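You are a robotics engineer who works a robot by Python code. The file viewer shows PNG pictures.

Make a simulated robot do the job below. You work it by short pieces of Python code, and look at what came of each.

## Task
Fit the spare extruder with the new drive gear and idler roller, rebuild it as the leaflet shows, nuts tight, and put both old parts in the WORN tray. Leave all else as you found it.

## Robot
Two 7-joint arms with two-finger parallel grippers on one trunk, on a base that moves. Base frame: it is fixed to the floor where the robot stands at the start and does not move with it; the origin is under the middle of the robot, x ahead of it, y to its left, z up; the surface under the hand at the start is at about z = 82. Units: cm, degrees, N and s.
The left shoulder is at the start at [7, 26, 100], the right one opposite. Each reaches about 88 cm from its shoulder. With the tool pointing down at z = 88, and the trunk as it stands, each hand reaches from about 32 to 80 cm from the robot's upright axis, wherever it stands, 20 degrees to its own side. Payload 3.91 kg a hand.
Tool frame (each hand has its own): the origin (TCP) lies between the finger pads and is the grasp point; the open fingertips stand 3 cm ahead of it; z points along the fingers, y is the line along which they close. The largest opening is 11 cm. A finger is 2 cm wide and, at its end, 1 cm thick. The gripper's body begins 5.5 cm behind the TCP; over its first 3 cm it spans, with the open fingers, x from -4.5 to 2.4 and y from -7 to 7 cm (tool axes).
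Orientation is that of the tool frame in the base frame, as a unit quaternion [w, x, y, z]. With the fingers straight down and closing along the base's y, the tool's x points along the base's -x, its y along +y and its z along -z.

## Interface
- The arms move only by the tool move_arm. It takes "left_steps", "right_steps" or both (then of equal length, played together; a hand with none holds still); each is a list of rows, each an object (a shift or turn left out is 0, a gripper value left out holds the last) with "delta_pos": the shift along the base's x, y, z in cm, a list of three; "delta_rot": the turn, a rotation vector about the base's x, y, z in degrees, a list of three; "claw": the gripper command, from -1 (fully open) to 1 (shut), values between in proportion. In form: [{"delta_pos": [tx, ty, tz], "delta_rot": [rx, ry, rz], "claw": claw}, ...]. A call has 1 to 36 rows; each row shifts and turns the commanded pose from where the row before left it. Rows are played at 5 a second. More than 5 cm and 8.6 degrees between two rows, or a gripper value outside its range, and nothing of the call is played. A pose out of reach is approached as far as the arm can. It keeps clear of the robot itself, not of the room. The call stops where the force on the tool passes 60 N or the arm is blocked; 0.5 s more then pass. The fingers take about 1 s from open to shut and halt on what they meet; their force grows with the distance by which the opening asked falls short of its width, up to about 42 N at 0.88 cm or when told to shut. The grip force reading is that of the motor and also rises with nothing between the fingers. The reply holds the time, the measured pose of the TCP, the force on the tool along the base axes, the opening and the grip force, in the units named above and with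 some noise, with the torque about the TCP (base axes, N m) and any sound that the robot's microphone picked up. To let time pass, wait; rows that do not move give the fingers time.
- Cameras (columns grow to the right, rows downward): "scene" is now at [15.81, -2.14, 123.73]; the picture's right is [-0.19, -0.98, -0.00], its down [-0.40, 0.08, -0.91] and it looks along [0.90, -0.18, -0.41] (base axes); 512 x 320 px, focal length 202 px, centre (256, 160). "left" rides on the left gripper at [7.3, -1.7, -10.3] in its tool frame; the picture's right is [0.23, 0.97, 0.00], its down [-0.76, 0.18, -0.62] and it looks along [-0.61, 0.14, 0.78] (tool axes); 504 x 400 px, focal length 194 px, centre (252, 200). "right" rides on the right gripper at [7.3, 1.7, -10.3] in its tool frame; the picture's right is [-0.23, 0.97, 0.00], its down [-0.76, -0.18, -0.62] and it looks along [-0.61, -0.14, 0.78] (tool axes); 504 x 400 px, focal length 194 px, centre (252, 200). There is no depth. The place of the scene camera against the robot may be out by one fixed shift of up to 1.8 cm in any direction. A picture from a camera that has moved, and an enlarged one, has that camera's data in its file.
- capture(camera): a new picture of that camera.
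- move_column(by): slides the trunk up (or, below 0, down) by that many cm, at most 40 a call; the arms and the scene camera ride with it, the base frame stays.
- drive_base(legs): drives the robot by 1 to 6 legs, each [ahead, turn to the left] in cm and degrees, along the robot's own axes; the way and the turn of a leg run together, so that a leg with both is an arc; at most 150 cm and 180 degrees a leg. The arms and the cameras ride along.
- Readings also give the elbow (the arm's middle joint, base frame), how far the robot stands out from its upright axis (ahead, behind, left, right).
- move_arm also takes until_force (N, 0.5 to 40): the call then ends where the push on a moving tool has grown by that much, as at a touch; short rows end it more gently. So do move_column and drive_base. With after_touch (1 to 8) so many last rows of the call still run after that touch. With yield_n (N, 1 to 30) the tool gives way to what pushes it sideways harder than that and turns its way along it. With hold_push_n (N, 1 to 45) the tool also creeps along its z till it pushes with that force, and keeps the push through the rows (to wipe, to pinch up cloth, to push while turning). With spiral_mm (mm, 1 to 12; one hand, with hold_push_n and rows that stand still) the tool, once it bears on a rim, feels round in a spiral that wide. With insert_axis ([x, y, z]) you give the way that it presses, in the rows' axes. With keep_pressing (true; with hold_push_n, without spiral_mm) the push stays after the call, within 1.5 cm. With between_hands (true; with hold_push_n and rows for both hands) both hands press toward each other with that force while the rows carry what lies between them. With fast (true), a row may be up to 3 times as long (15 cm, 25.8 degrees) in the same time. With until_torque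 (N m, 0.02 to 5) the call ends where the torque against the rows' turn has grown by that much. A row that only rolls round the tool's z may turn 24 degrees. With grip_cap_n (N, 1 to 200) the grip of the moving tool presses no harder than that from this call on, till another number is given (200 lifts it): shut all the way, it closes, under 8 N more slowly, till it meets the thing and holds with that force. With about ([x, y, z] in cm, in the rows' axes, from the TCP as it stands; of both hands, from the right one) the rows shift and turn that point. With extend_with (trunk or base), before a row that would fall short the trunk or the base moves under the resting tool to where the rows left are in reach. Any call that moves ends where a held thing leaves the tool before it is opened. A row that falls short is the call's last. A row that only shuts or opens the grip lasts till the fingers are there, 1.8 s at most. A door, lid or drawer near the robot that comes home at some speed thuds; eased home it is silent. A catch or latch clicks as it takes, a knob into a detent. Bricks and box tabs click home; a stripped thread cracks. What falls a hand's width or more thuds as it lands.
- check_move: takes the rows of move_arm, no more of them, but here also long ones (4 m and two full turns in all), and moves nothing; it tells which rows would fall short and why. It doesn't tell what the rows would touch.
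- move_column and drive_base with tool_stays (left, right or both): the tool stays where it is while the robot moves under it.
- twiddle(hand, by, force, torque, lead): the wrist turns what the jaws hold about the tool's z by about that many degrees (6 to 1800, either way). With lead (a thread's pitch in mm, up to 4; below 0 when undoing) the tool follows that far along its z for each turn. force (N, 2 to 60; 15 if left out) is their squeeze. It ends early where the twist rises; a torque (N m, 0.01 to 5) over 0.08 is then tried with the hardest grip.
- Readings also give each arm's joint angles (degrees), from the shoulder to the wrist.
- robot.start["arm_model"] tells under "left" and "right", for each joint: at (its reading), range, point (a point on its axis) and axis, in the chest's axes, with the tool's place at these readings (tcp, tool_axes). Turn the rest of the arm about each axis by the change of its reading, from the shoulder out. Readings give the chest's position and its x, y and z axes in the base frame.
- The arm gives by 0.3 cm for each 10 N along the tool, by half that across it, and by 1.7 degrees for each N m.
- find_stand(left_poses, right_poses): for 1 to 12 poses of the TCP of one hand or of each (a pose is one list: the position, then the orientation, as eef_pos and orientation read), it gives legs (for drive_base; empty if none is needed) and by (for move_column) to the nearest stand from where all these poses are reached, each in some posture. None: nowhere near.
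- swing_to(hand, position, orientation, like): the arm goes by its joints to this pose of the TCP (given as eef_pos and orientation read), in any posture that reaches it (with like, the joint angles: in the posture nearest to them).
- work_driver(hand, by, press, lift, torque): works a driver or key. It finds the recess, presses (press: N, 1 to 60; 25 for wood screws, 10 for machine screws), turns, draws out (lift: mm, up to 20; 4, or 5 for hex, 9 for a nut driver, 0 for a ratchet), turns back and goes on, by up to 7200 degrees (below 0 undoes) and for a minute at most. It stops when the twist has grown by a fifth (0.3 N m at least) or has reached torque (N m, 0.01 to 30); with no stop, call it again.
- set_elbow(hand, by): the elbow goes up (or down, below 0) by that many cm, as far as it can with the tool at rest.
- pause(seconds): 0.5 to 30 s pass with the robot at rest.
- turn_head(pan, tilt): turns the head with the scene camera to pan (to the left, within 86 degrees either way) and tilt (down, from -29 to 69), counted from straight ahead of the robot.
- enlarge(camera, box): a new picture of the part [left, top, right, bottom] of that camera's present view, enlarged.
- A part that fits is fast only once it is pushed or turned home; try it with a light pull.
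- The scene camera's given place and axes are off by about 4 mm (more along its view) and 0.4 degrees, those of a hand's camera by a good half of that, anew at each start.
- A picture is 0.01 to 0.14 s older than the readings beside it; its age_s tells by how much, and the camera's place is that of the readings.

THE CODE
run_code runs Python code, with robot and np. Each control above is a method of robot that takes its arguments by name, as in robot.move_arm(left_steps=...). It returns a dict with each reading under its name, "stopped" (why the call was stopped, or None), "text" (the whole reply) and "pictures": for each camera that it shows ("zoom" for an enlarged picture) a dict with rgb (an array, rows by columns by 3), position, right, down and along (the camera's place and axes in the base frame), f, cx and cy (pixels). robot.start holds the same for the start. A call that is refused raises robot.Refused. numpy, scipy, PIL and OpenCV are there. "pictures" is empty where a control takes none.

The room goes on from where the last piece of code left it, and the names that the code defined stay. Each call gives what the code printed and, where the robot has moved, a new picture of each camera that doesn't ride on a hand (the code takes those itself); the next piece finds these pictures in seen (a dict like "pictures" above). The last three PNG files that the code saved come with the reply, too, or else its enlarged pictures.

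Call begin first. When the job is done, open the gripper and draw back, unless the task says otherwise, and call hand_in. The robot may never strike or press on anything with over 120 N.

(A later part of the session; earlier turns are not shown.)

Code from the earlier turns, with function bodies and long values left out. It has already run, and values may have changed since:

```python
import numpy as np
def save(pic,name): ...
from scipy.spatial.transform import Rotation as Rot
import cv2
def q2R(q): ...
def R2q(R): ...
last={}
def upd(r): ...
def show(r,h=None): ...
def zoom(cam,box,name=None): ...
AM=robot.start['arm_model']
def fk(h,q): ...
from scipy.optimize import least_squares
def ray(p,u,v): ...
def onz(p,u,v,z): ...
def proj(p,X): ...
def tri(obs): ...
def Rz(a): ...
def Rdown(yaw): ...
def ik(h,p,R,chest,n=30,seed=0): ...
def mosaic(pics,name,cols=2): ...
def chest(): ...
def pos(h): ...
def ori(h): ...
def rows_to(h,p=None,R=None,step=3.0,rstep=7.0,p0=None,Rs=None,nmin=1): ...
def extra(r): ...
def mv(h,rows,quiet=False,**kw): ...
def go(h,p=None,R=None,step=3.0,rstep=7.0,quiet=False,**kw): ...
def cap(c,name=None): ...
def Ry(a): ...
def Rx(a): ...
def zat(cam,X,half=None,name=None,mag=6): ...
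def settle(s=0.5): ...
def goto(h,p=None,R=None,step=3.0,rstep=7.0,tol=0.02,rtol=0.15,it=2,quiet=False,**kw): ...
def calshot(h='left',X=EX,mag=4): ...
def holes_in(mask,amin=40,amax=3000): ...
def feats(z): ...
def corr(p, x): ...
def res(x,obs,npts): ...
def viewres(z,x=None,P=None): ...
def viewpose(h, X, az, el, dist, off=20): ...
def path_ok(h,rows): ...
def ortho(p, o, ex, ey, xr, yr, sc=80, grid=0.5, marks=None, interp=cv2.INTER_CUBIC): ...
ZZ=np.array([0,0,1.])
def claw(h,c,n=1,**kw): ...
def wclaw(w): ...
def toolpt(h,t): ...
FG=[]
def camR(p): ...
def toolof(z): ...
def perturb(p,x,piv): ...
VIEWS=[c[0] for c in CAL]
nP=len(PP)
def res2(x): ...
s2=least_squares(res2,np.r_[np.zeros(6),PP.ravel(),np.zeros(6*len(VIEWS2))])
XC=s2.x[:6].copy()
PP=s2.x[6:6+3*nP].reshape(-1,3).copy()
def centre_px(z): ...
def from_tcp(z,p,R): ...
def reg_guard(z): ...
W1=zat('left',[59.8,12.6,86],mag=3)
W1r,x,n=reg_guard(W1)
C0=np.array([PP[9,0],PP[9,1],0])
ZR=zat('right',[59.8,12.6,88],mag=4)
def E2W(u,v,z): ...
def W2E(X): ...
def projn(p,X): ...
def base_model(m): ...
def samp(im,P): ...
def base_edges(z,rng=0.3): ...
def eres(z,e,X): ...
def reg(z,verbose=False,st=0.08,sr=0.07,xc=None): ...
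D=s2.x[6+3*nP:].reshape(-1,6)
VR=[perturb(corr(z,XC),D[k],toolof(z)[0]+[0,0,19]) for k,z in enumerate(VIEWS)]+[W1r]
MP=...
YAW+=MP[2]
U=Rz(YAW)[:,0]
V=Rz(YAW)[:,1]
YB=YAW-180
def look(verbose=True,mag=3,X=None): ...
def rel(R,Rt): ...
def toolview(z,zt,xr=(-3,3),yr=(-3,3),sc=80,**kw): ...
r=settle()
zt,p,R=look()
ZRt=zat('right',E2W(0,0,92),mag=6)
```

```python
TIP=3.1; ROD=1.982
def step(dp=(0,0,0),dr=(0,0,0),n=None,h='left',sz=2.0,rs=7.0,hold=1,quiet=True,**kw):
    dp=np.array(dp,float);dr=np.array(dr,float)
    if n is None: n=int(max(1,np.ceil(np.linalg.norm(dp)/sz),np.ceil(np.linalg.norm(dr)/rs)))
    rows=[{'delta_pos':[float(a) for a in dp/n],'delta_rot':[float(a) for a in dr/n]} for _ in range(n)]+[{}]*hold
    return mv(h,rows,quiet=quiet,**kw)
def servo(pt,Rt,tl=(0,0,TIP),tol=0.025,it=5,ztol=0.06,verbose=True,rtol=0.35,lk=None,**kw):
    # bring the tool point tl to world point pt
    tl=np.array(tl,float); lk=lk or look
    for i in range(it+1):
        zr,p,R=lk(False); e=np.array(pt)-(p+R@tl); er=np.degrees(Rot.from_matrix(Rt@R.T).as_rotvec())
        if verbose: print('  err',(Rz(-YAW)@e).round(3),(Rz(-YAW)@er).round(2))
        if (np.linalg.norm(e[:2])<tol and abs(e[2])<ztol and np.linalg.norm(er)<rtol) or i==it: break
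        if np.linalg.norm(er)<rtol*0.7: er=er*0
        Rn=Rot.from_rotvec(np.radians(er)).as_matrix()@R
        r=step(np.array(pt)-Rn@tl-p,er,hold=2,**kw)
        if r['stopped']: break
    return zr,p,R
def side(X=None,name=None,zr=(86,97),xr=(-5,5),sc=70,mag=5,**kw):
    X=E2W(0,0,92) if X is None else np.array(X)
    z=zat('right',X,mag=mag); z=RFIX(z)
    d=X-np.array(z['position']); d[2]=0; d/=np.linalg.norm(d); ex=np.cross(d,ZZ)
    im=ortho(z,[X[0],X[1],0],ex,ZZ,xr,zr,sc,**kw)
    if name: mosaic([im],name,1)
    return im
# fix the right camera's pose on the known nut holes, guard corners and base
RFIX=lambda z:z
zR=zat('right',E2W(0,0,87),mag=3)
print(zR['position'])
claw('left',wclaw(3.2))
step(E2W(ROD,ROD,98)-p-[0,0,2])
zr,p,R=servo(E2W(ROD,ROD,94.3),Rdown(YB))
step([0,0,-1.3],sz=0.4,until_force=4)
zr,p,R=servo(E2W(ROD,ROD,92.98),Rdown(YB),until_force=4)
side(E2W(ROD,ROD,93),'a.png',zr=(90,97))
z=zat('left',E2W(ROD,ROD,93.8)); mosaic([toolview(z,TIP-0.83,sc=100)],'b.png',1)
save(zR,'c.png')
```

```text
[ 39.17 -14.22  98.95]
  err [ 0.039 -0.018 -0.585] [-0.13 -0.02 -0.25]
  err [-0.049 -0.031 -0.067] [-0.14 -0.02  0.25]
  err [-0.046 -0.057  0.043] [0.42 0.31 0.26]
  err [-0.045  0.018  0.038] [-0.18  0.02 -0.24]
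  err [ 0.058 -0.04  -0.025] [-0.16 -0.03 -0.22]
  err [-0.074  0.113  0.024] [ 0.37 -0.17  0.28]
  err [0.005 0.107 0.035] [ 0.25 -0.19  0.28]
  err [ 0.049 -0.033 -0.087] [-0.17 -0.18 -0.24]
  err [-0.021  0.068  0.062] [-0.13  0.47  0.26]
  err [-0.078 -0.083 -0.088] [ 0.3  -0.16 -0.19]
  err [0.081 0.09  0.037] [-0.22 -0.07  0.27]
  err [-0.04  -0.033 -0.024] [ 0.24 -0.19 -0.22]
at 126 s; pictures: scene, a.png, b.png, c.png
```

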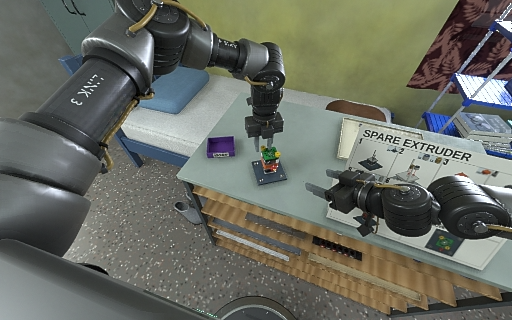

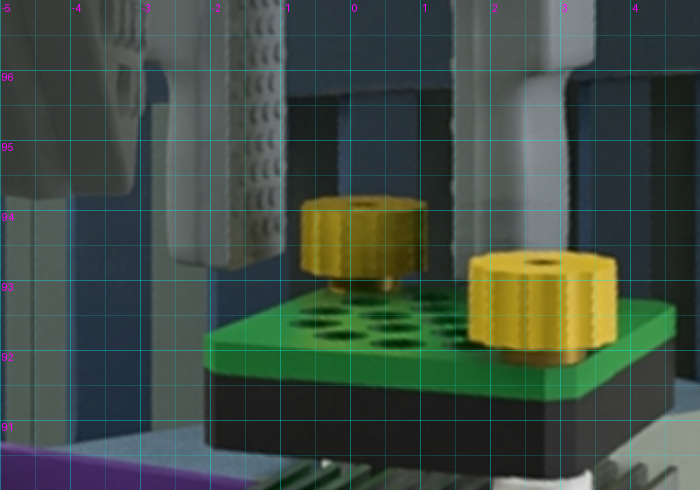

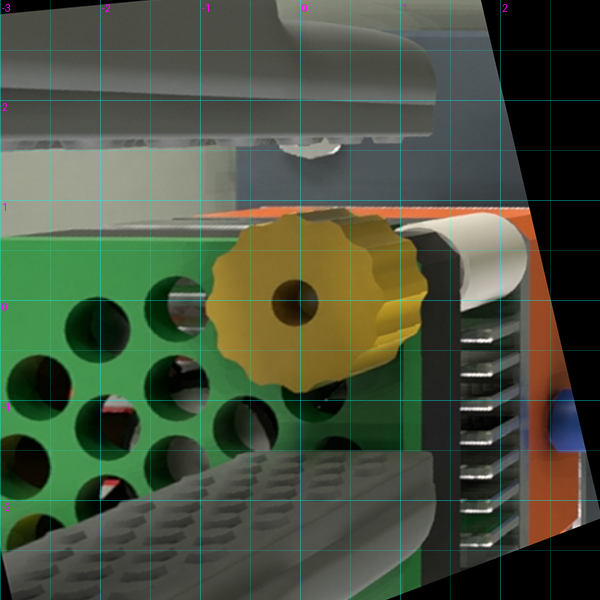

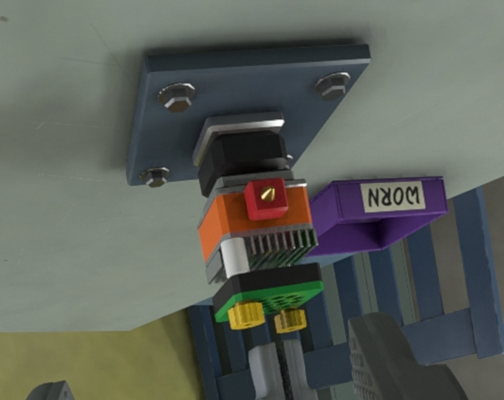

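```python
def servo(pt,Rt,tl=(0,0,TIP),tol=0.035,it=5,ztol=0.08,verbose=True,rtol=0.6,lk=None,**kw):
    tl=np.array(tl,float); lk=lk or look
    for i in range(it+1):
        zr,p,R=lk(False); e=np.array(pt)-(p+R@tl); er=np.degrees(Rot.from_matrix(Rt@R.T).as_rotvec())
        if verbose: print('  err',(Rz(-YAW)@e).round(3),(Rz(-YAW)@er).round(2))
        if (np.linalg.norm(e[:2])<tol and abs(e[2])<ztol and np.abs(er).max()<rtol) or i==it: break
        er=np.where(np.abs(er)<rtol,0,er-np.sign(er)*0.25)
        Rn=Rot.from_rotvec(np.radians(er)).as_matrix()@R
        d=np.array(pt)-Rn@tl-p; d=d-np.sign(d)*np.minimum(np.abs(d)*0.4,0.04)
        r=step(d,er,hold=2,**kw)
        if r['stopped']: break
    return zr,p,R
_d=E2W(ROD,ROD,0)-np.array(zR['position']); _d[2]=0; _d/=np.linalg.norm(_d); RSH=-(0.17*np.cross(_d,ZZ)+0.32*ZZ)
def RFIX(z):
    q=dict(z); q['position']=np.array(z['position'])+RSH; return q
r=claw('left',1,n=3,grip_cap_n=30); show(r,'left')
for i in range(10):
    r=mv('left',[{'delta_rot':[0,0,1.5]},{},{},{}],quiet=True); print(r['left_wrist_torque'],r['left_ft_force'],r['left_joint angles'][6],r['left_width'])
```

```text
t 127.6 stopped: None
left [60.27, 15.47, 95.98] [0.002, 0.962, 0.274, 0.0] F [-0.8, 1.0, 0.2] T [0.03, -0.04, -0.06] w 1.65 g 25.1 J [103.9, 10.9, -125.7, 78.0, -59.8, 19.9, 10.0]
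[-0.02, -0.03, 0.0] [-0.1, 1.1, 1.0] 11.2 1.65
[-0.03, -0.01, -0.04] [-0.3, 0.7, 0.6] 12.5 1.65
[0.02, -0.02, 0.0] [-1.0, 3.3, 0.2] 13.8 1.65
[0.02, 0.0, -0.02] [-1.2, 0.7, 0.0] 15.2 1.65
[0.0, -0.04, 0.02] [2.9, 1.5, 1.4] 16.7 1.65
[-0.06, -0.06, -0.01] [2.1, 1.6, 1.1] 18.1 1.65
[0.02, -0.01, -0.02] [-0.8, 0.2, 0.4] 19.3 1.65
[0.01, -0.01, -0.06] [0.0, -0.6, -0.5] 20.6 1.65
[0.02, -0.03, -0.04] [0.0, 0.4, 1.8] 21.8 1.65
[-0.01, -0.01, -0.03] [0.3, -0.4, 0.4] 23.2 1.65
at 137 s; pictures: scene
```

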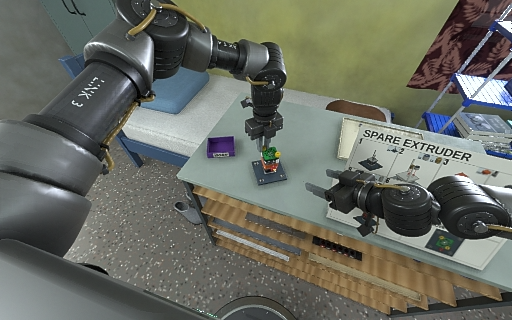

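```python
a=side(E2W(ROD,ROD,93),zr=(91.5,95.5),xr=(-2.5,2.5),sc=100,mag=6)
z=zat('left',E2W(ROD,ROD,93.8)); b=toolview(z,TIP-0.83,xr=(-2.5,2.5),yr=(-2,2),sc=100)
r=upd(robot.twiddle(hand='left',by=-360,force=15,lead=-0.7)); print(r['text'])
c=side(E2W(ROD,ROD,93),zr=(91.5,95.5),xr=(-2.5,2.5),sc=100,mag=6)
z=zat('left',E2W(ROD,ROD,93.8)); d=toolview(z,TIP-0.83,xr=(-2.5,2.5),yr=(-2,2),sc=100)
mosaic([a,b,c,d],'a.png')
```

```text
time_s: 168.8
left_eef_pos: [60.27, 15.43, 95.99]
left_orientation: [-0.002, 0.918, 0.396, -0.002]
left_ft_force: [0.6, 0.2, 0.0]
left_mean force: [-0.36, 0.02, 0.35]
left_wrist_torque: [-0.01, -0.01, 0.0]
left_width: 2.76
left_gripper_force: 0.1
left_joint angles: [100.2, 12.8, -114.5, 75.2, -71.0, 15.4, 19.5]
left_elbow: [44.34, 31.28, 128.82]
right_eef_pos: [48.03, -5.38, 99.29]
right_orientation: [0.429, -0.385, 0.789, 0.212]
right_ft_force: [-0.2, -0.2, 0.2]
right_mean force: [-0.04, 0.17, 0.15]
right_wrist_torque: [0.0, 0.01, -0.01]
right_width: 7.01
right_gripper_force: 0.2
right_joint angles: [80.7, 39.1, -102.7, 130.1, -19.0, -41.0, 95.4]
right_elbow: [37.77, -47.45, 117.73]
trunk travel left (down, up): [-74.7, 19.3]
robot x, y, heading: [-0.08, 0.24, 0.1]
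stands out: [66.3, 28.4, 39.7, 54.7]
chest position: [0.02, -0.06, 123.58]
chest axes: [[1.0, 0.0, -0.0002], [0.0, 1.0, 0.0001], [0.0002, -0.0001, 1.0]]
head pan, tilt: [17.0, 49.9]
fingers rolled: -360.0
strokes: 4
at 169 s; pictures: scene, a.png
```

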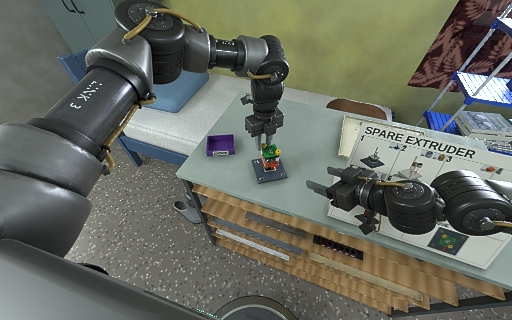

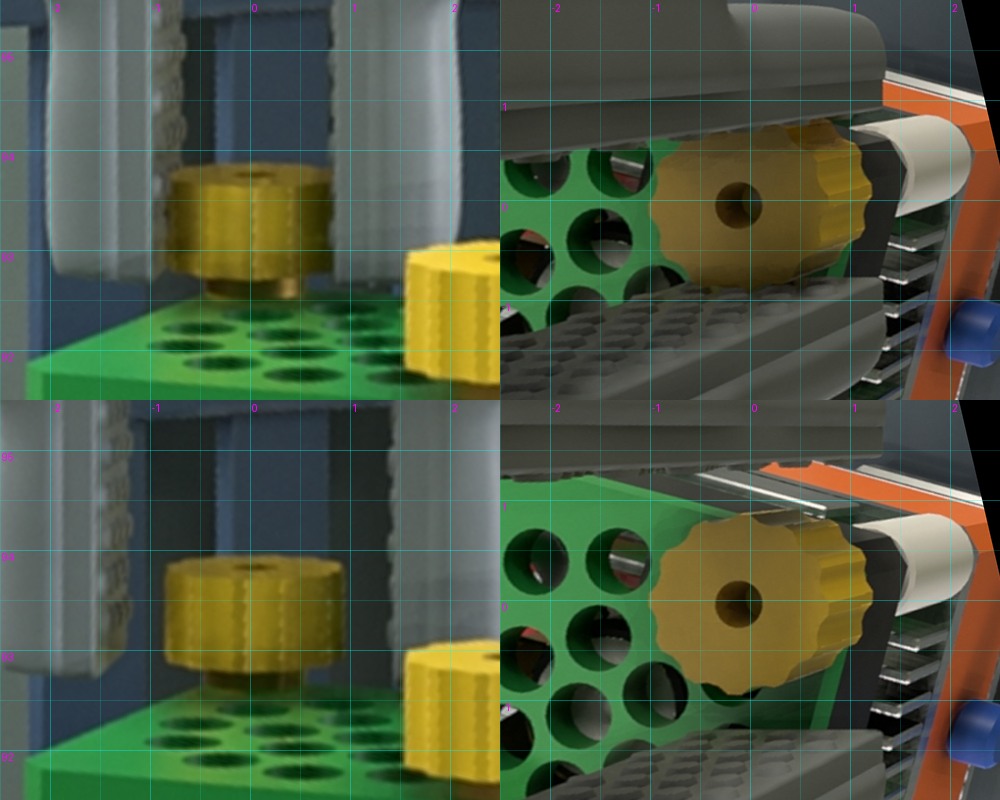

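```python
r=upd(robot.twiddle(hand='left',by=-1800,force=15,lead=-0.7)); extra(r); show(r,'left')
c=side(E2W(ROD,ROD,93),zr=(91.5,95.5),xr=(-2.5,2.5),sc=100,mag=6)
z=zat('left',E2W(ROD,ROD,93.8)); d=toolview(z,TIP-0.9,xr=(-2.5,2.5),yr=(-2,2),sc=100)
mosaic([c,d],'a.png')
```

```text
> fingers rolled: -1030.0
  > strokes: 7
t 240.3 stopped: None
left [60.43, 15.33, 96.2] [-0.002, 0.021, 1.0, -0.002] F [-0.2, -0.8, -0.5] T [0.01, -0.02, -0.01] w 2.76 g 0.0 J [92.2, 14.5, -98.4, 71.0, -83.2, 4.8, 144.2]
at 240 s; pictures: scene, a.png
```

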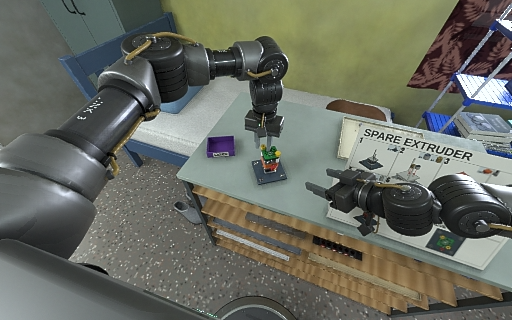

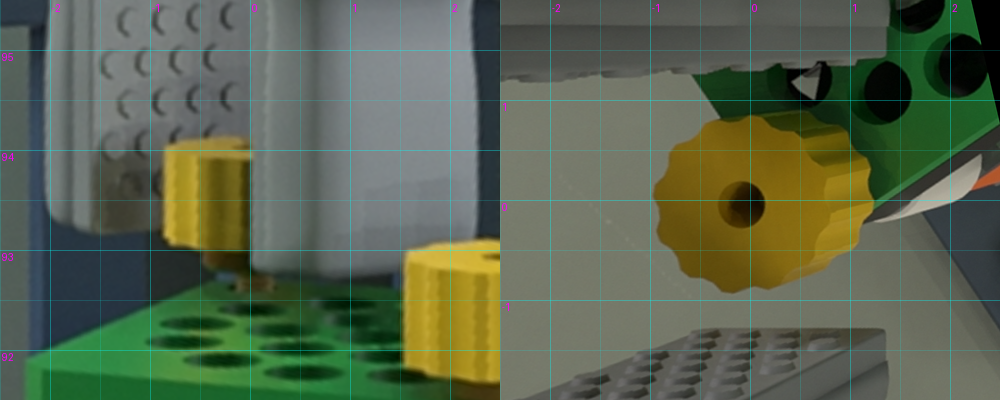

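```python
def nutview(u,v,name='a.png',zt=TIP-0.9):
    c=side(E2W(u,v,93),zr=(91.5,95.5),xr=(-2.5,2.5),sc=100,mag=6)
    z=zat('left',toolpt('left',[0,0,zt])); d=toolview(z,zt,xr=(-2.5,2.5),yr=(-2,2),sc=100)
    mosaic([c,d],name)
r=upd(robot.twiddle(hand='left',by=-1000,force=15,lead=-0.7)); extra(r); show(r,'left')
nutview(ROD,ROD)
```

```text
> fingers rolled: -180.0
  > strokes: 2
  > stopped: it has come off its thread and is still held
t 257.0 stopped: it has come off its thread and is still held
left [60.36, 15.37, 96.82] [-0.001, 0.021, 1.0, -0.001] F [-0.8, 0.1, -0.1] T [0.01, -0.02, 0.01] w 1.67 g 12.9 J [96.0, 14.2, -104.2, 72.9, -79.5, 9.5, 146.6]
at 257 s; pictures: scene, a.png
```

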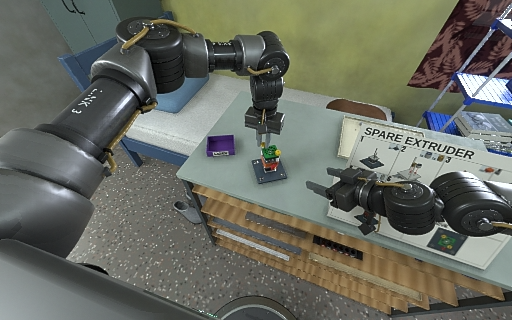

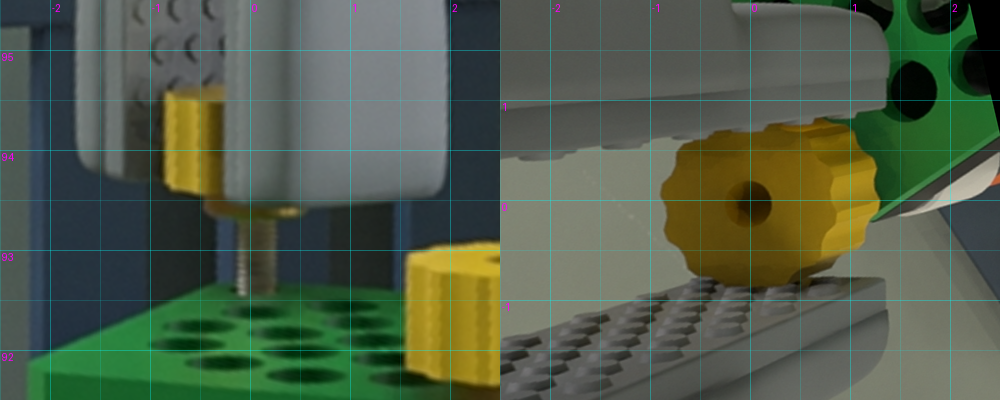

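```python
step([0,0,1.5],sz=0.5); step([0,0,3])
NB_side=side(E2W(ROD,ROD,93),zr=(91.5,100),xr=(-3,4),sc=80,mag=6)
mosaic([NB_side],'b.png',1)
zs=zat('scene',[62,12,82],mag=2.2)
mosaic([ortho(zs,[0,0,82],[0,-1,0],[1,0,0],(-46,16),(42,92),sc=15,grid=5)],'a.png',1)
for xy in [(72,22),(72,12),(70,3),(52,25),(58,24),(75,26),(66,0)]:
    s_=ik('left',np.array([*xy,85.3]),Rdown(YB),chest(),n=4)
    print(xy,[(round(a[0]),a[1].round()) for a in s_[:1]])
```

```text
(72, 22) [(19, array([  63.,   -1.,   -3.,   21.,  -20.,  -83., -127.]))]
(72, 12) []
(70, 3) []
(52, 25) []
(58, 24) []
(75, 26) []
(66, 0) [(5, array([ 60., -18., -13.,  24., -28., -85., -99.]))]
at 259 s; pictures: scene, b.png, a.png
```

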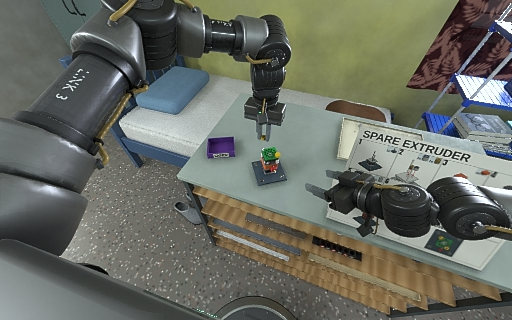

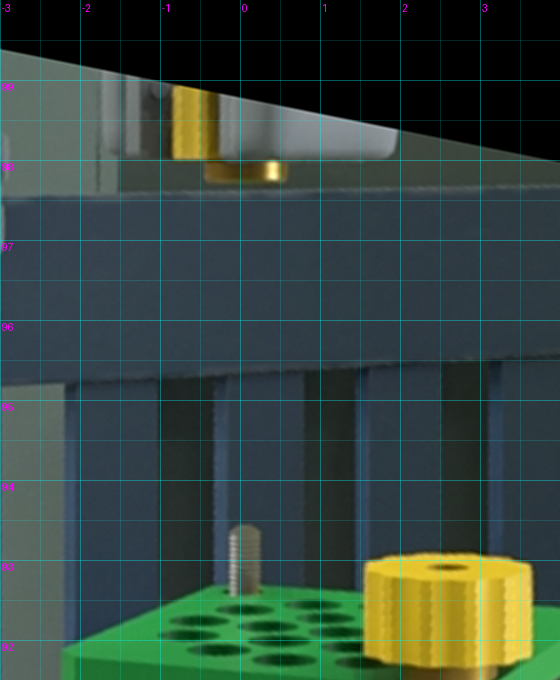

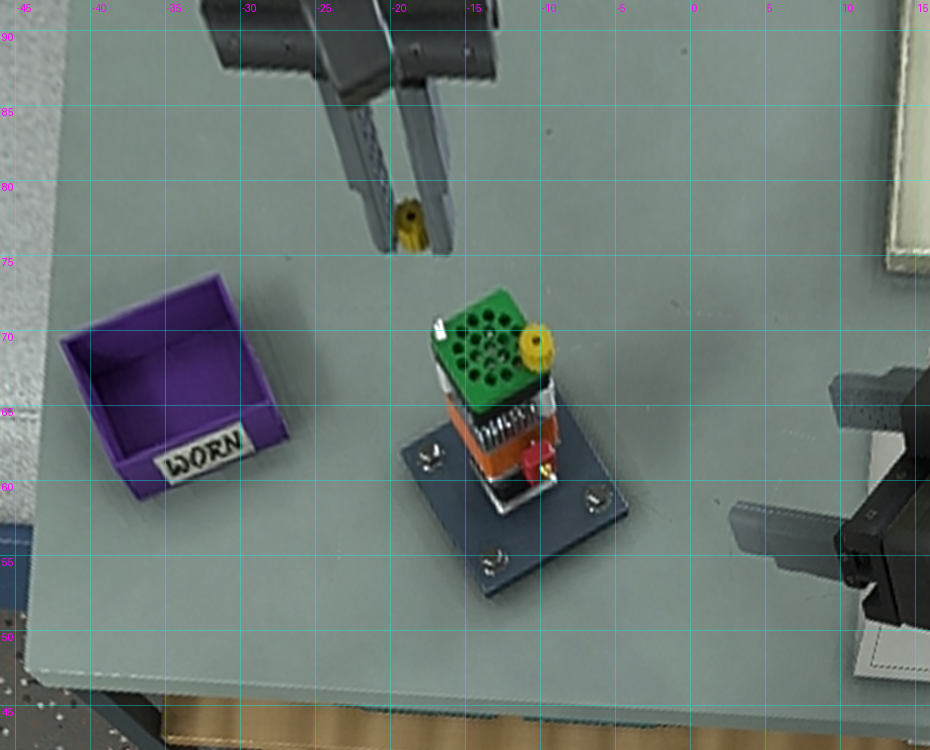

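```python
def ik1(h,p,R,base,cz,q0):
    Rb=Rz(base[2]); c=np.array([base[0],base[1],cz]); pl=Rb.T@(np.array(p)-c); Rl=Rb.T@R
    rg=np.array(AM[h]['range']); mid=rg.mean(1); half=(rg[:,1]-rg[:,0])/2
    def f(q):
        pp,RR,_=fk(h,q); return np.r_[(pp-pl),Rot.from_matrix(RR@Rl.T).as_rotvec()*30,0.05*((q-mid)/half)**3]
    s=least_squares(f,np.clip(q0,rg[:,0]+1,rg[:,1]-1),bounds=(rg[:,0],rg[:,1]),max_nfev=150)
    return round(float(np.linalg.norm(s.fun[:6])),2),int(np.min(np.minimum(s.x-rg[:,0],rg[:,1]-s.x))),s.x.round(),(Rb@fk(h,s.x)[2][3]+c).round()
qL=np.array([105,8,-125,78,-58,22,14.])
for base,cz in [((0,0,0),124),((4,-0.5,-15),124)]:
    print(base,cz)
    for e in [(0,0,96),(0,0,106),(11,0,85),(18,0,85),(11,-9,85),(3,-12,85),(0,13,85),(16,15,92)]:
        print('  ',e,E2W(*e).round(),ik1('left',E2W(*e),Rdown(YB),base,cz,qL))
    print('  R',ik1('right',pos('right'),ori('right'),base,cz,np.array(last['right_joint angles'])))
```

```text
(0, 0, 0) 124
   (0, 0, 96) [60. 13. 96.] (0.0, 20, array([ 103.,    9., -121.,   77.,  -64.,   19.,   11.]), array([ 44.,  29., 131.]))
   (0, 0, 106) [ 60.  13. 106.] (0.0, 19, array([ 116.,    8., -124.,   79.,  -64.,   30.,   12.]), array([ 42.,  29., 139.]))
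   (11, 0, 85) [69. 18. 85.] (0.0, 1, array([  85.,   -4., -145.,   28.,  -51.,   43.,   -8.]), array([ 44.,  21., 118.]))
   (18, 0, 85) [75. 22. 85.] (3.97, 0, array([  83.,   -3., -147.,   19.,  -48.,   45.,  -12.]), array([ 44.,  23., 117.]))
   (11, -9, 85) [74. 11. 85.] (4.31, 0, array([  83.,  -12., -147.,   20.,  -48.,   44.,   -3.]), array([ 43.,  17., 117.]))
   (3, -12, 85) [69.  4. 85.] (1.98, 0, array([  83.,  -18., -147.,   22.,  -51.,   44.,    2.]), array([ 42.,  13., 117.]))
   (0, 13, 85) [53. 24. 85.] (0.0, 20, array([  90.,   28., -117.,   93.,  -63.,   -2.,    6.]), array([ 42.,  41., 122.]))
   (16, 15, 92) [66. 34. 92.] (0.0, 17, array([  95.,   23., -123.,   54.,  -67.,   22.,  -24.]), array([ 43.,  38., 126.]))
  R (0.0, 14, array([ 59.,  39., -72., 130., -40., -41.,  92.]), array([ 34., -47., 109.]))
(4, -0.5, -15) 124
   (0, 0, 96) [60. 13. 96.] (0.0, 18, array([ 107.,   35., -122.,  108.,  -65.,    7.,   27.]), array([ 53.,  33., 132.]))
   (0, 0, 106) [ 60.  13. 106.] (0.0, 17, array([ 122.,   34., -124.,  110.,  -67.,   19.,   29.]), array([ 50.,  34., 140.]))
   (11, 0, 85) [69. 18. 85.] (0.0, 19, array([  88.,   35., -115.,   76.,  -64.,    5.,   -2.]), array([ 54.,  33., 122.]))
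   (18, 0, 85) [75. 22. 85.] (0.0, 18, array([  86.,   31., -116.,   52.,  -65.,   14.,  -18.]), array([ 54.,  30., 120.]))
   (11, -9, 85) [74. 11. 85.] (0.0, 18, array([  86.,   19., -117.,   53.,  -65.,   14.,   -6.]), array([ 55.,  23., 120.]))
   (3, -12, 85) [69.  4. 85.] (0.0, 20, array([  88.,   16., -117.,   67.,  -64.,    9.,    9.]), array([ 55.,  21., 121.]))
   (0, 13, 85) [53. 24. 85.] (0.0, 18, array([  87.,   54., -115.,  117.,  -66.,  -13.,   17.]), array([ 49.,  44., 122.]))
   (16, 15, 92) [66. 34. 92.] (0.0, 14, array([ 100.,   57., -120.,   89.,  -69.,    6.,  -12.]), array([ 47.,  46., 127.]))
  R (0.0, 20, array([ 63.,  22., -77., 123., -42., -39.,  90.]), array([ 32., -47., 108.]))
at 259 s; pictures: none, as the robot has not moved
```

```python
step([0,0,3])
r=upd(robot.drive_base(legs=[[4,-15]],tool_stays='both')); extra(r); show(r); print(r['robot x, y, heading'],r['chest position'],r['right_elbow'])
r=upd(robot.turn_head(pan=32,tilt=50))
zr,p,R=look(); print(W2E(p).round(2),rel(R,Rdown(0)))
side(E2W(ROD,ROD,93),'a.png',zr=(91.5,100),xr=(-3,4),sc=80,mag=6)
```

```text
t 262.6 stopped: None
left [60.14, 15.56, 104.18] [-0.002, 0.02, 1.0, -0.001] F [0.5, -0.2, -0.1] T [-0.02, 0.01, 0.03] w 1.65 g 24.9 J [111.2, 40.6, -112.1, 108.5, -77.3, 12.8, 169.0]
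right [47.86, -5.14, 99.4] [0.428, -0.384, 0.79, 0.211] F [-0.5, -0.5, -0.4] T [0.04, 0.0, 0.03] w 7.01 g 0.1 J [78.2, 21.9, -101.7, 122.9, -20.7, -37.7, 92.5]
[3.87, 0.03, -14.9] [3.85, -0.49, 125.04] [34.97, -47.19, 116.84]
reg [-0.025 -0.082  0.095 -0.055  0.021  0.048] n 189 rms 0.6
[  1.95   2.15 104.22] [-0.04826871  0.36923325 -2.18830891]
at 264 s; pictures: scene, a.png
```

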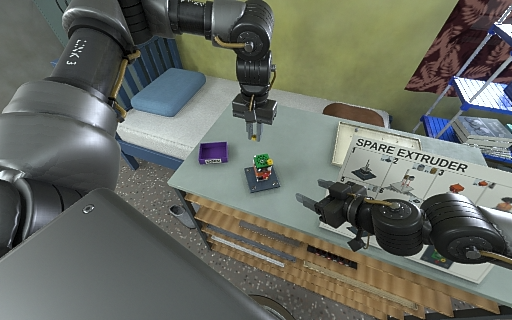

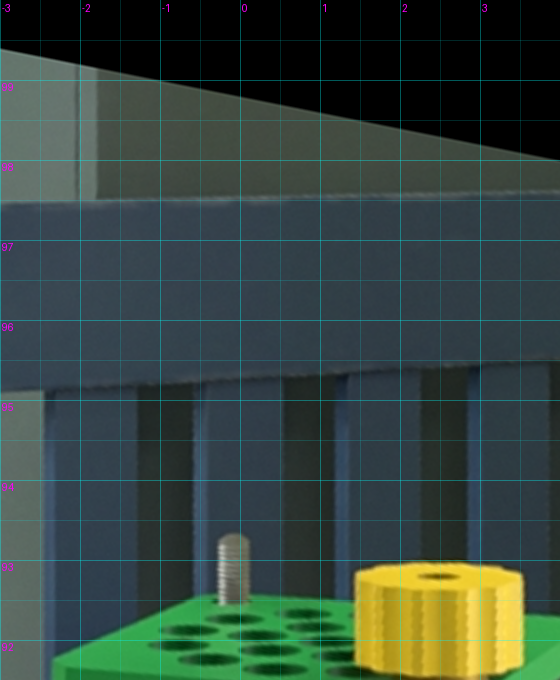

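```python
def cur():
    z=cap('left'); p,R=toolof(corr(z,XC)); return 0.6*p+0.4*pos('left'),R
def fly(p,R=None,sz=3.0,rs=8.0,hold=2,**kw):
    p0,R0_=cur(); dr=np.zeros(3) if R is None else np.degrees(Rot.from_matrix(R@R0_.T).as_rotvec())
    return step(np.array(p)-p0,dr,sz=sz,rs=rs,hold=hold,**kw)
def touch_down(maxd,f=2.0,sz=0.1):
    n=int(np.ceil(maxd/sz)); r=mv('left',[{'delta_pos':[0,0,-sz]}]*n,quiet=True,until_force=f)
    r2=upd(robot.move_arm(left_steps=[{}]*3)); print('  touch:',bool(r['stopped']),'z',r2['left_eef_pos'][2],'F',r2.get('left_mean force'),'w',r2['left_width']); return bool(r['stopped'])
def open_to(w,n=3):
    w0=last['left_width']; 
    rows=[{'claw':wclaw(w0+(w-w0)*(i+1)/n)} for i in range(n)]+[{}]*2
    return mv('left',rows,quiet=True)
SP={'nutB':(5.5,13),'nutA':(5.5,19),'spB':(1,13),'spA':(1.5,19),'guard':(12.5,1),'fan':(19.5,1),'sink':(12,-9),'house':(2,-12.5)}
fly(E2W(*SP['nutB'],102),Rdown(-75)); fly(E2W(*SP['nutB'],100),Rdown(YB)); show(last,'left')
fly(E2W(*SP['nutB'],86.6),Rdown(YB),until_force=5)
touch_down(1.8)
a=zat('left',toolpt('left',[0,0,2.5])); b=zat('scene',E2W(*SP['nutB'],83))
mosaic([a,b],'a.png')
```

```text
t 269.0 stopped: None
left [57.63, 26.59, 100.04] [0.001, 0.963, 0.27, -0.001] F [0.2, 0.2, 0.3] T [-0.03, 0.03, 0.02] w 1.65 g 24.7 J [117.6, 54.9, -128.6, 116.3, -69.3, 7.3, 13.6]
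  > stopped in row 16 (left hand): the force on the tool changed by as much as was asked; the commanded pose now lies on the row's line, as far along as the tool got
  touch: True z 85.25 F [0.12, 0.15, 0.79] w 1.65
at 279 s; pictures: scene, a.png
```

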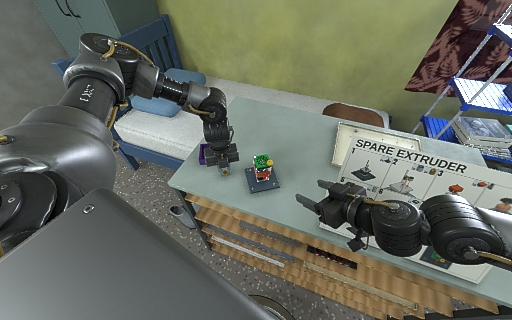

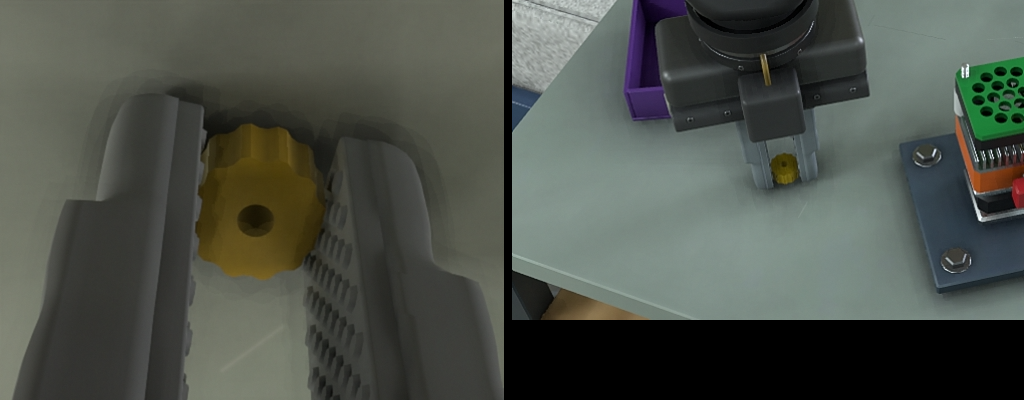

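```python
REC={}
def release(name,w,up=4):
    z=zat('left',toolpt('left',[0,0,2.5]),mag=3); p,R=cur()
    REC[name]=dict(p=p,R=R,z=z,w=last['left_width'])
    open_to(w); step([0,0,up*0.3],sz=0.6,hold=0); step([0,0,up*0.7])
release('nutB',3.2)
fly(E2W(*SP['nutB'],100),Rdown(YB)); fly(E2W(-ROD,-ROD,98.5),Rdown(YB))
zr,p,R=servo(E2W(-ROD,-ROD,94.3),Rdown(YB),tol=0.06,ztol=0.2)
step([0,0,-1.3],sz=0.4,until_force=4)
zr,p,R=servo(E2W(-ROD,-ROD,92.95),Rdown(YB),until_force=4)
nutview(-ROD,-ROD,zt=TIP-0.86); save(zr,'b.png')
```

```text
err [-0.207 -0.03  -1.124] [ 0.02  0.28 -0.11]
  err [ 0.017  0.061 -0.011] [-0.    0.44 -0.05]
  err [ 0.008 -0.04  -0.029] [ 0.07  0.38 -0.09]
  err [ 0.03  -0.106 -0.095] [ 0.08  0.53 -0.11]
  err [ 0.02   0.015 -0.062] [ 0.04  0.4  -0.09]
at 290 s; pictures: scene, a.png, b.png
```

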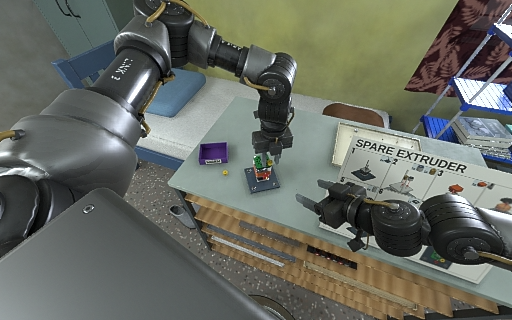

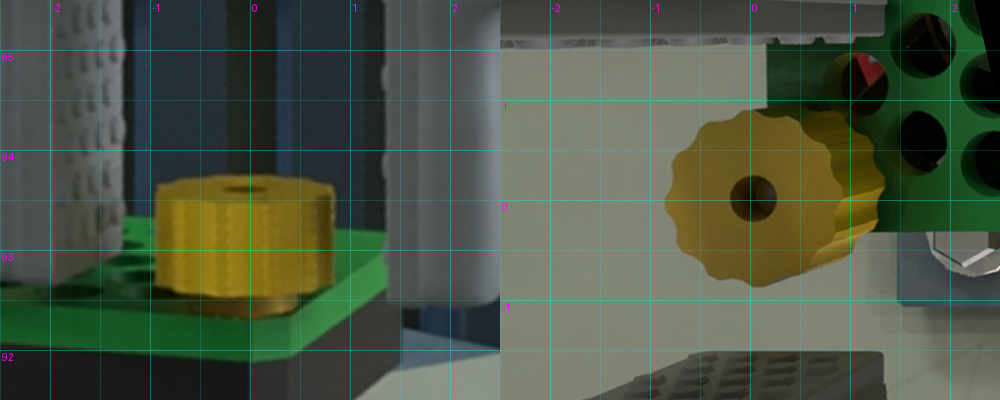

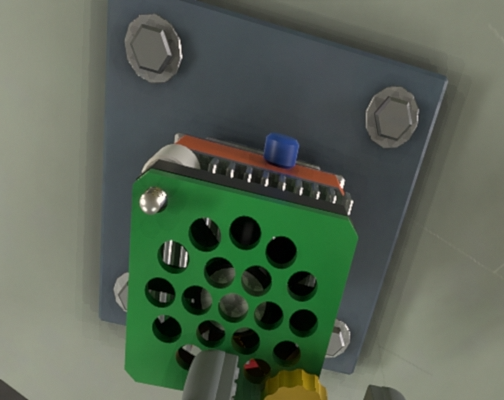

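```python
tot=0
for i in range(3):
    r=upd(robot.twiddle(hand='left',by=-900,force=15,lead=-0.7)); extra(r); show(r,'left')
    if r['stopped']: break
nutview(-ROD,-ROD)
```

```text
> fingers rolled: -900.0
  > strokes: 7
t 361.4 stopped: None
left [59.03, 9.91, 96.25] [-0.002, 0.962, 0.274, 0.007] F [-0.3, 0.9, 0.2] T [0.01, 0.0, -0.02] w 2.78 g 0.0 J [92.4, 34.1, -100.1, 105.0, -81.4, -0.9, 27.4]
  > fingers rolled: -727.0
  > strokes: 7
  > stopped: it has come off its thread and is still held
t 426.1 stopped: it has come off its thread and is still held
left [59.03, 9.82, 96.85] [-0.003, 0.942, 0.335, 0.006] F [-0.8, -0.3, -0.7] T [-0.05, -0.01, 0.03] w 1.64 g 29.7 J [96.6, 33.2, -105.1, 105.7, -78.1, 1.7, 36.0]
at 426 s; pictures: scene, a.png
```

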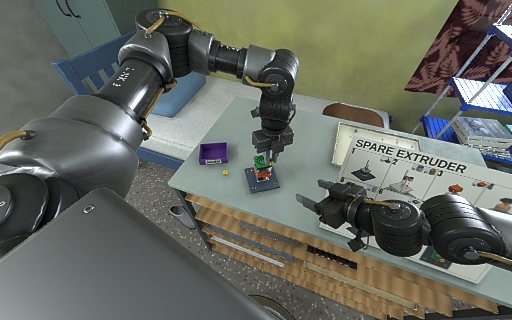

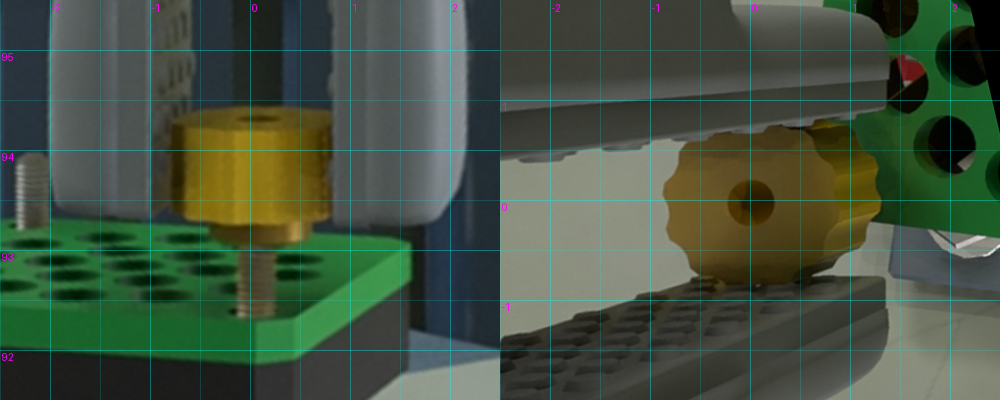

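```python
step([0,0,1.5],sz=0.5); step([0,0,2.5])
def putdown(name,ztouch,zc=100,R=None,f=2.0):
    R=Rdown(YB) if R is None else R
    fly(E2W(*SP[name],zc),R); fly(E2W(*SP[name],ztouch+3),R); fly(E2W(*SP[name],ztouch+0.8),R,sz=1.0,until_force=5)
    return touch_down(1.5,f)
if putdown('nutA',85.25):
    release('nutA',3.2)
    fly(E2W(*SP['nutA'],100),Rdown(YB)); open_to(6.2,1); fly(E2W(0,0,98),Rdown(YB))
    zr,p,R=servo(E2W(0,0,93.6),Rdown(YB),tol=0.06,ztol=0.15,rtol=0.4)
    step([0,0,-1.2],sz=0.4,until_force=4)
    zr,p,R=servo(E2W(0,0,92.27),Rdown(YB),until_force=4,ztol=0.04)
    side(E2W(0,0,92),'a.png',zr=(89,96),xr=(-5,5),sc=100,mag=6); save(zr,'b.png')
```

```text
> stopped in row 10 (left hand): the force on the tool changed by as much as was asked; the commanded pose now lies on the row's line, as far along as the tool got
  touch: True z 85.25 F [-0.01, -0.33, 0.69] w 1.65
  err [-0.036  0.048 -1.339] [ 0.19 -0.2   0.33]
  err [-0.02   0.068 -0.196] [ 0.19 -0.19  0.29]
  err [-0.024  0.004 -0.009] [ 0.18 -0.08  0.35]
  err [ 0.024  0.002 -0.082] [ 0.19 -0.18  0.37]
  err [ 0.006  0.007 -0.09 ] [ 0.2  -0.17  0.36]
  err [-0.013  0.019 -0.062] [ 0.21 -0.16  0.34]
  err [-0.076 -0.07   0.088] [ 0.27 -0.13  0.31]
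  err [-0.044  0.055  0.014] [ 0.18 -0.14  0.33]
  err [-0.026 -0.072 -0.084] [ 0.17 -0.12  0.35]
at 452 s; pictures: scene, a.png, b.png
```

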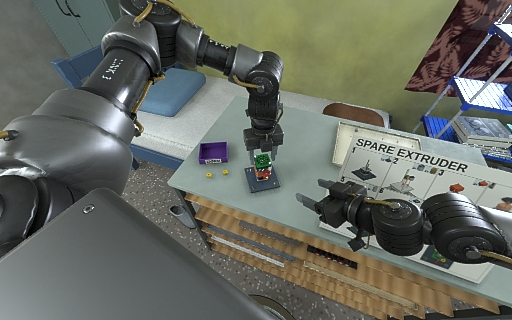

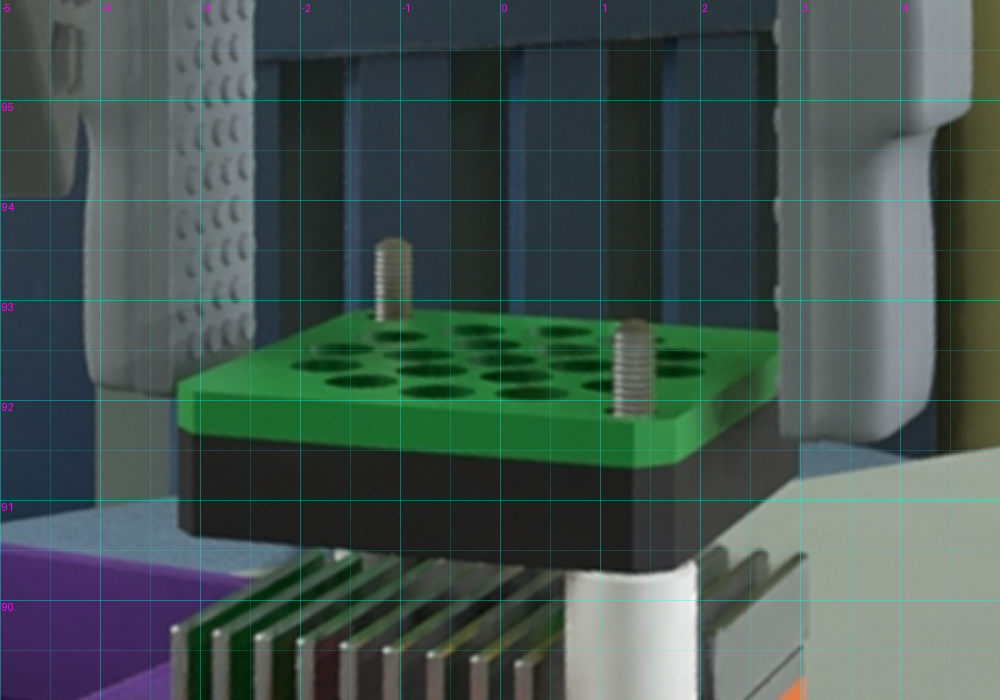

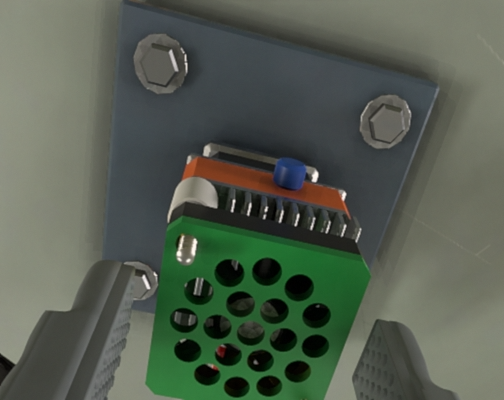

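```python
TIP=3.2
def grip(f=15):
    r=claw('left',1,n=4,grip_cap_n=f); print('  grip w',r['left_width'],'g',r['left_gripper_force'],'F',r.get('left_mean force')); return r
def lift(d,sz=0.3,f=8):
    r=step([0,0,d],sz=sz,hold=0,until_force=f)
    r2=upd(robot.move_arm(left_steps=[{}]*3)); print('  lift: stop',r['stopped'],'z',r2['left_eef_pos'],'F',r2.get('left_mean force'),'w',r2['left_width']); return r
grip(15)
zr,p,R=look(); print(W2E(p+R[:,2]*TIP).round(3),rel(R,Rdown(YB)).round(2)); ON={'guard':(zr,p,R)}
lift(0.4,sz=0.15)
side(E2W(0,0,92),'a.png',zr=(89,96),xr=(-5,5),sc=100,mag=6)
z=zat('left',toolpt('left',[0,0,3]),mag=2.5); mosaic([toolview(z,TIP-0.36,xr=(-3.5,3.5),yr=(-3.5,3.5),sc=100)],'b.png',1)
```

```text
grip w 4.92 g 12.9 F [0.26, -0.05, 0.46]
reg [ 0.03  -0.092  0.124 -0.039 -0.035 -0.072] n 140 rms 0.49
[ 0.049  0.027 92.27 ] [-0.17  0.15 -0.29]
  lift: stop None z [59.62, 12.66, 95.64] F [-0.2, -0.11, -0.06] w 4.92
at 456 s; pictures: scene, a.png, b.png
```

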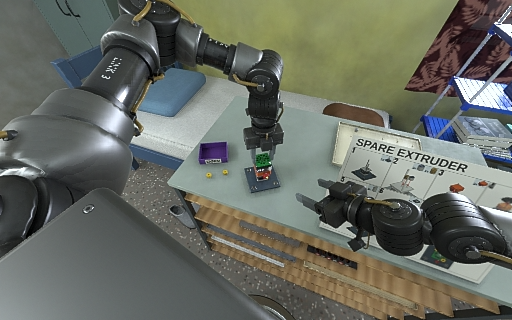

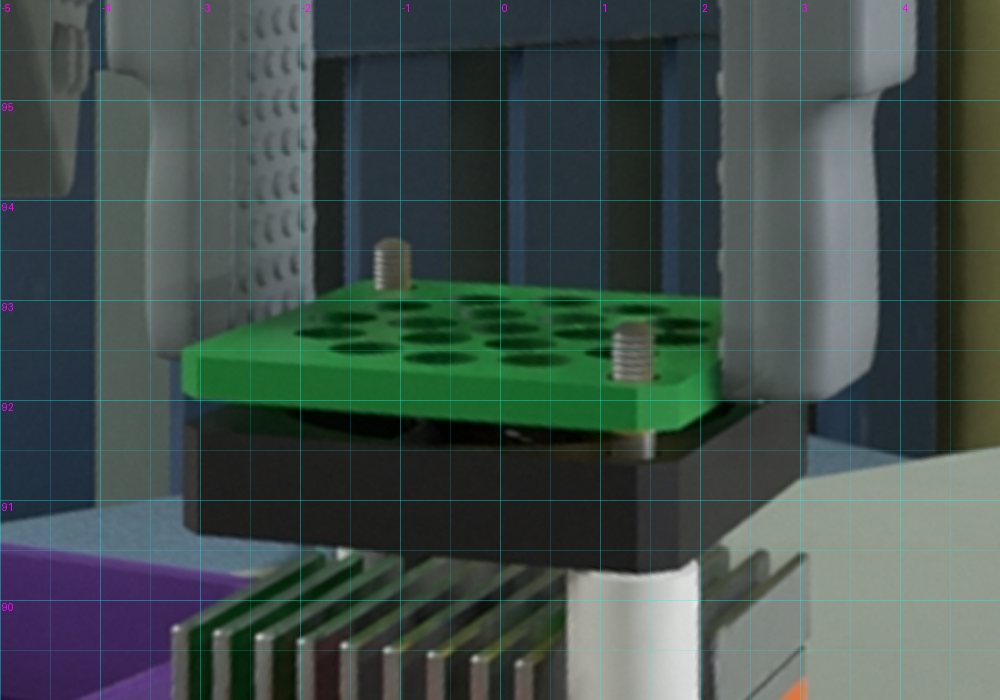

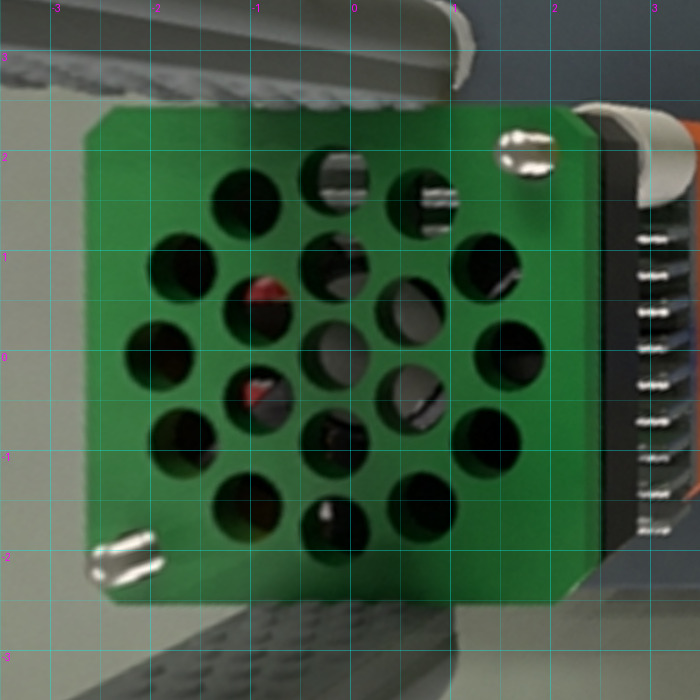

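```python
lift(1.5,sz=0.3); step([0,0,2])
HAND={}
def inhand(name,zt):
    z=zat('left',toolpt('left',[0,0,zt]),mag=3); HAND[name]=(corr(z,XC),zt); return toolview(corr(z,XC),zt,xr=(-3.5,3.5),yr=(-3.5,3.5),sc=100)
a=inhand('guard',TIP-0.36)
if putdown('guard',85.05):
    release('guard',6.2)
    z=zat('left',E2W(*SP['guard'],82.4),mag=3); save(z,'b.png')
    fly(E2W(*SP['guard'],100),Rdown(YB)); fly(E2W(0,0,99),Rdown(YB))
    zr,p,R=servo(E2W(0,0,94),Rdown(YB),tol=0.06,ztol=0.15,rtol=0.5)
    FAN0=zr
    b=ortho(zr,E2W(0,0,92.21),U,V,(-3.5,3.5),(-3.5,3.5),sc=100)
    mosaic([a,b],'a.png')
```

```text
lift: stop None z [59.77, 12.56, 97.27] F [-0.17, -0.2, -0.09] w 4.92
  > stopped in row 9 (left hand): the force on the tool changed by as much as was asked; the commanded pose now lies on the row's line, as far along as the tool got
  touch: True z 84.94 F [-0.34, 0.39, 0.45] w 4.92
  err [-0.043 -0.014 -2.048] [0.25 0.16 0.17]
  err [-0.068  0.046 -0.002] [0.19 0.17 0.17]
  err [-0.001 -0.102  0.011] [0.24 0.23 0.18]
  err [-0.03   0.025  0.023] [0.17 0.17 0.19]
at 475 s; pictures: scene, b.png, a.png
```

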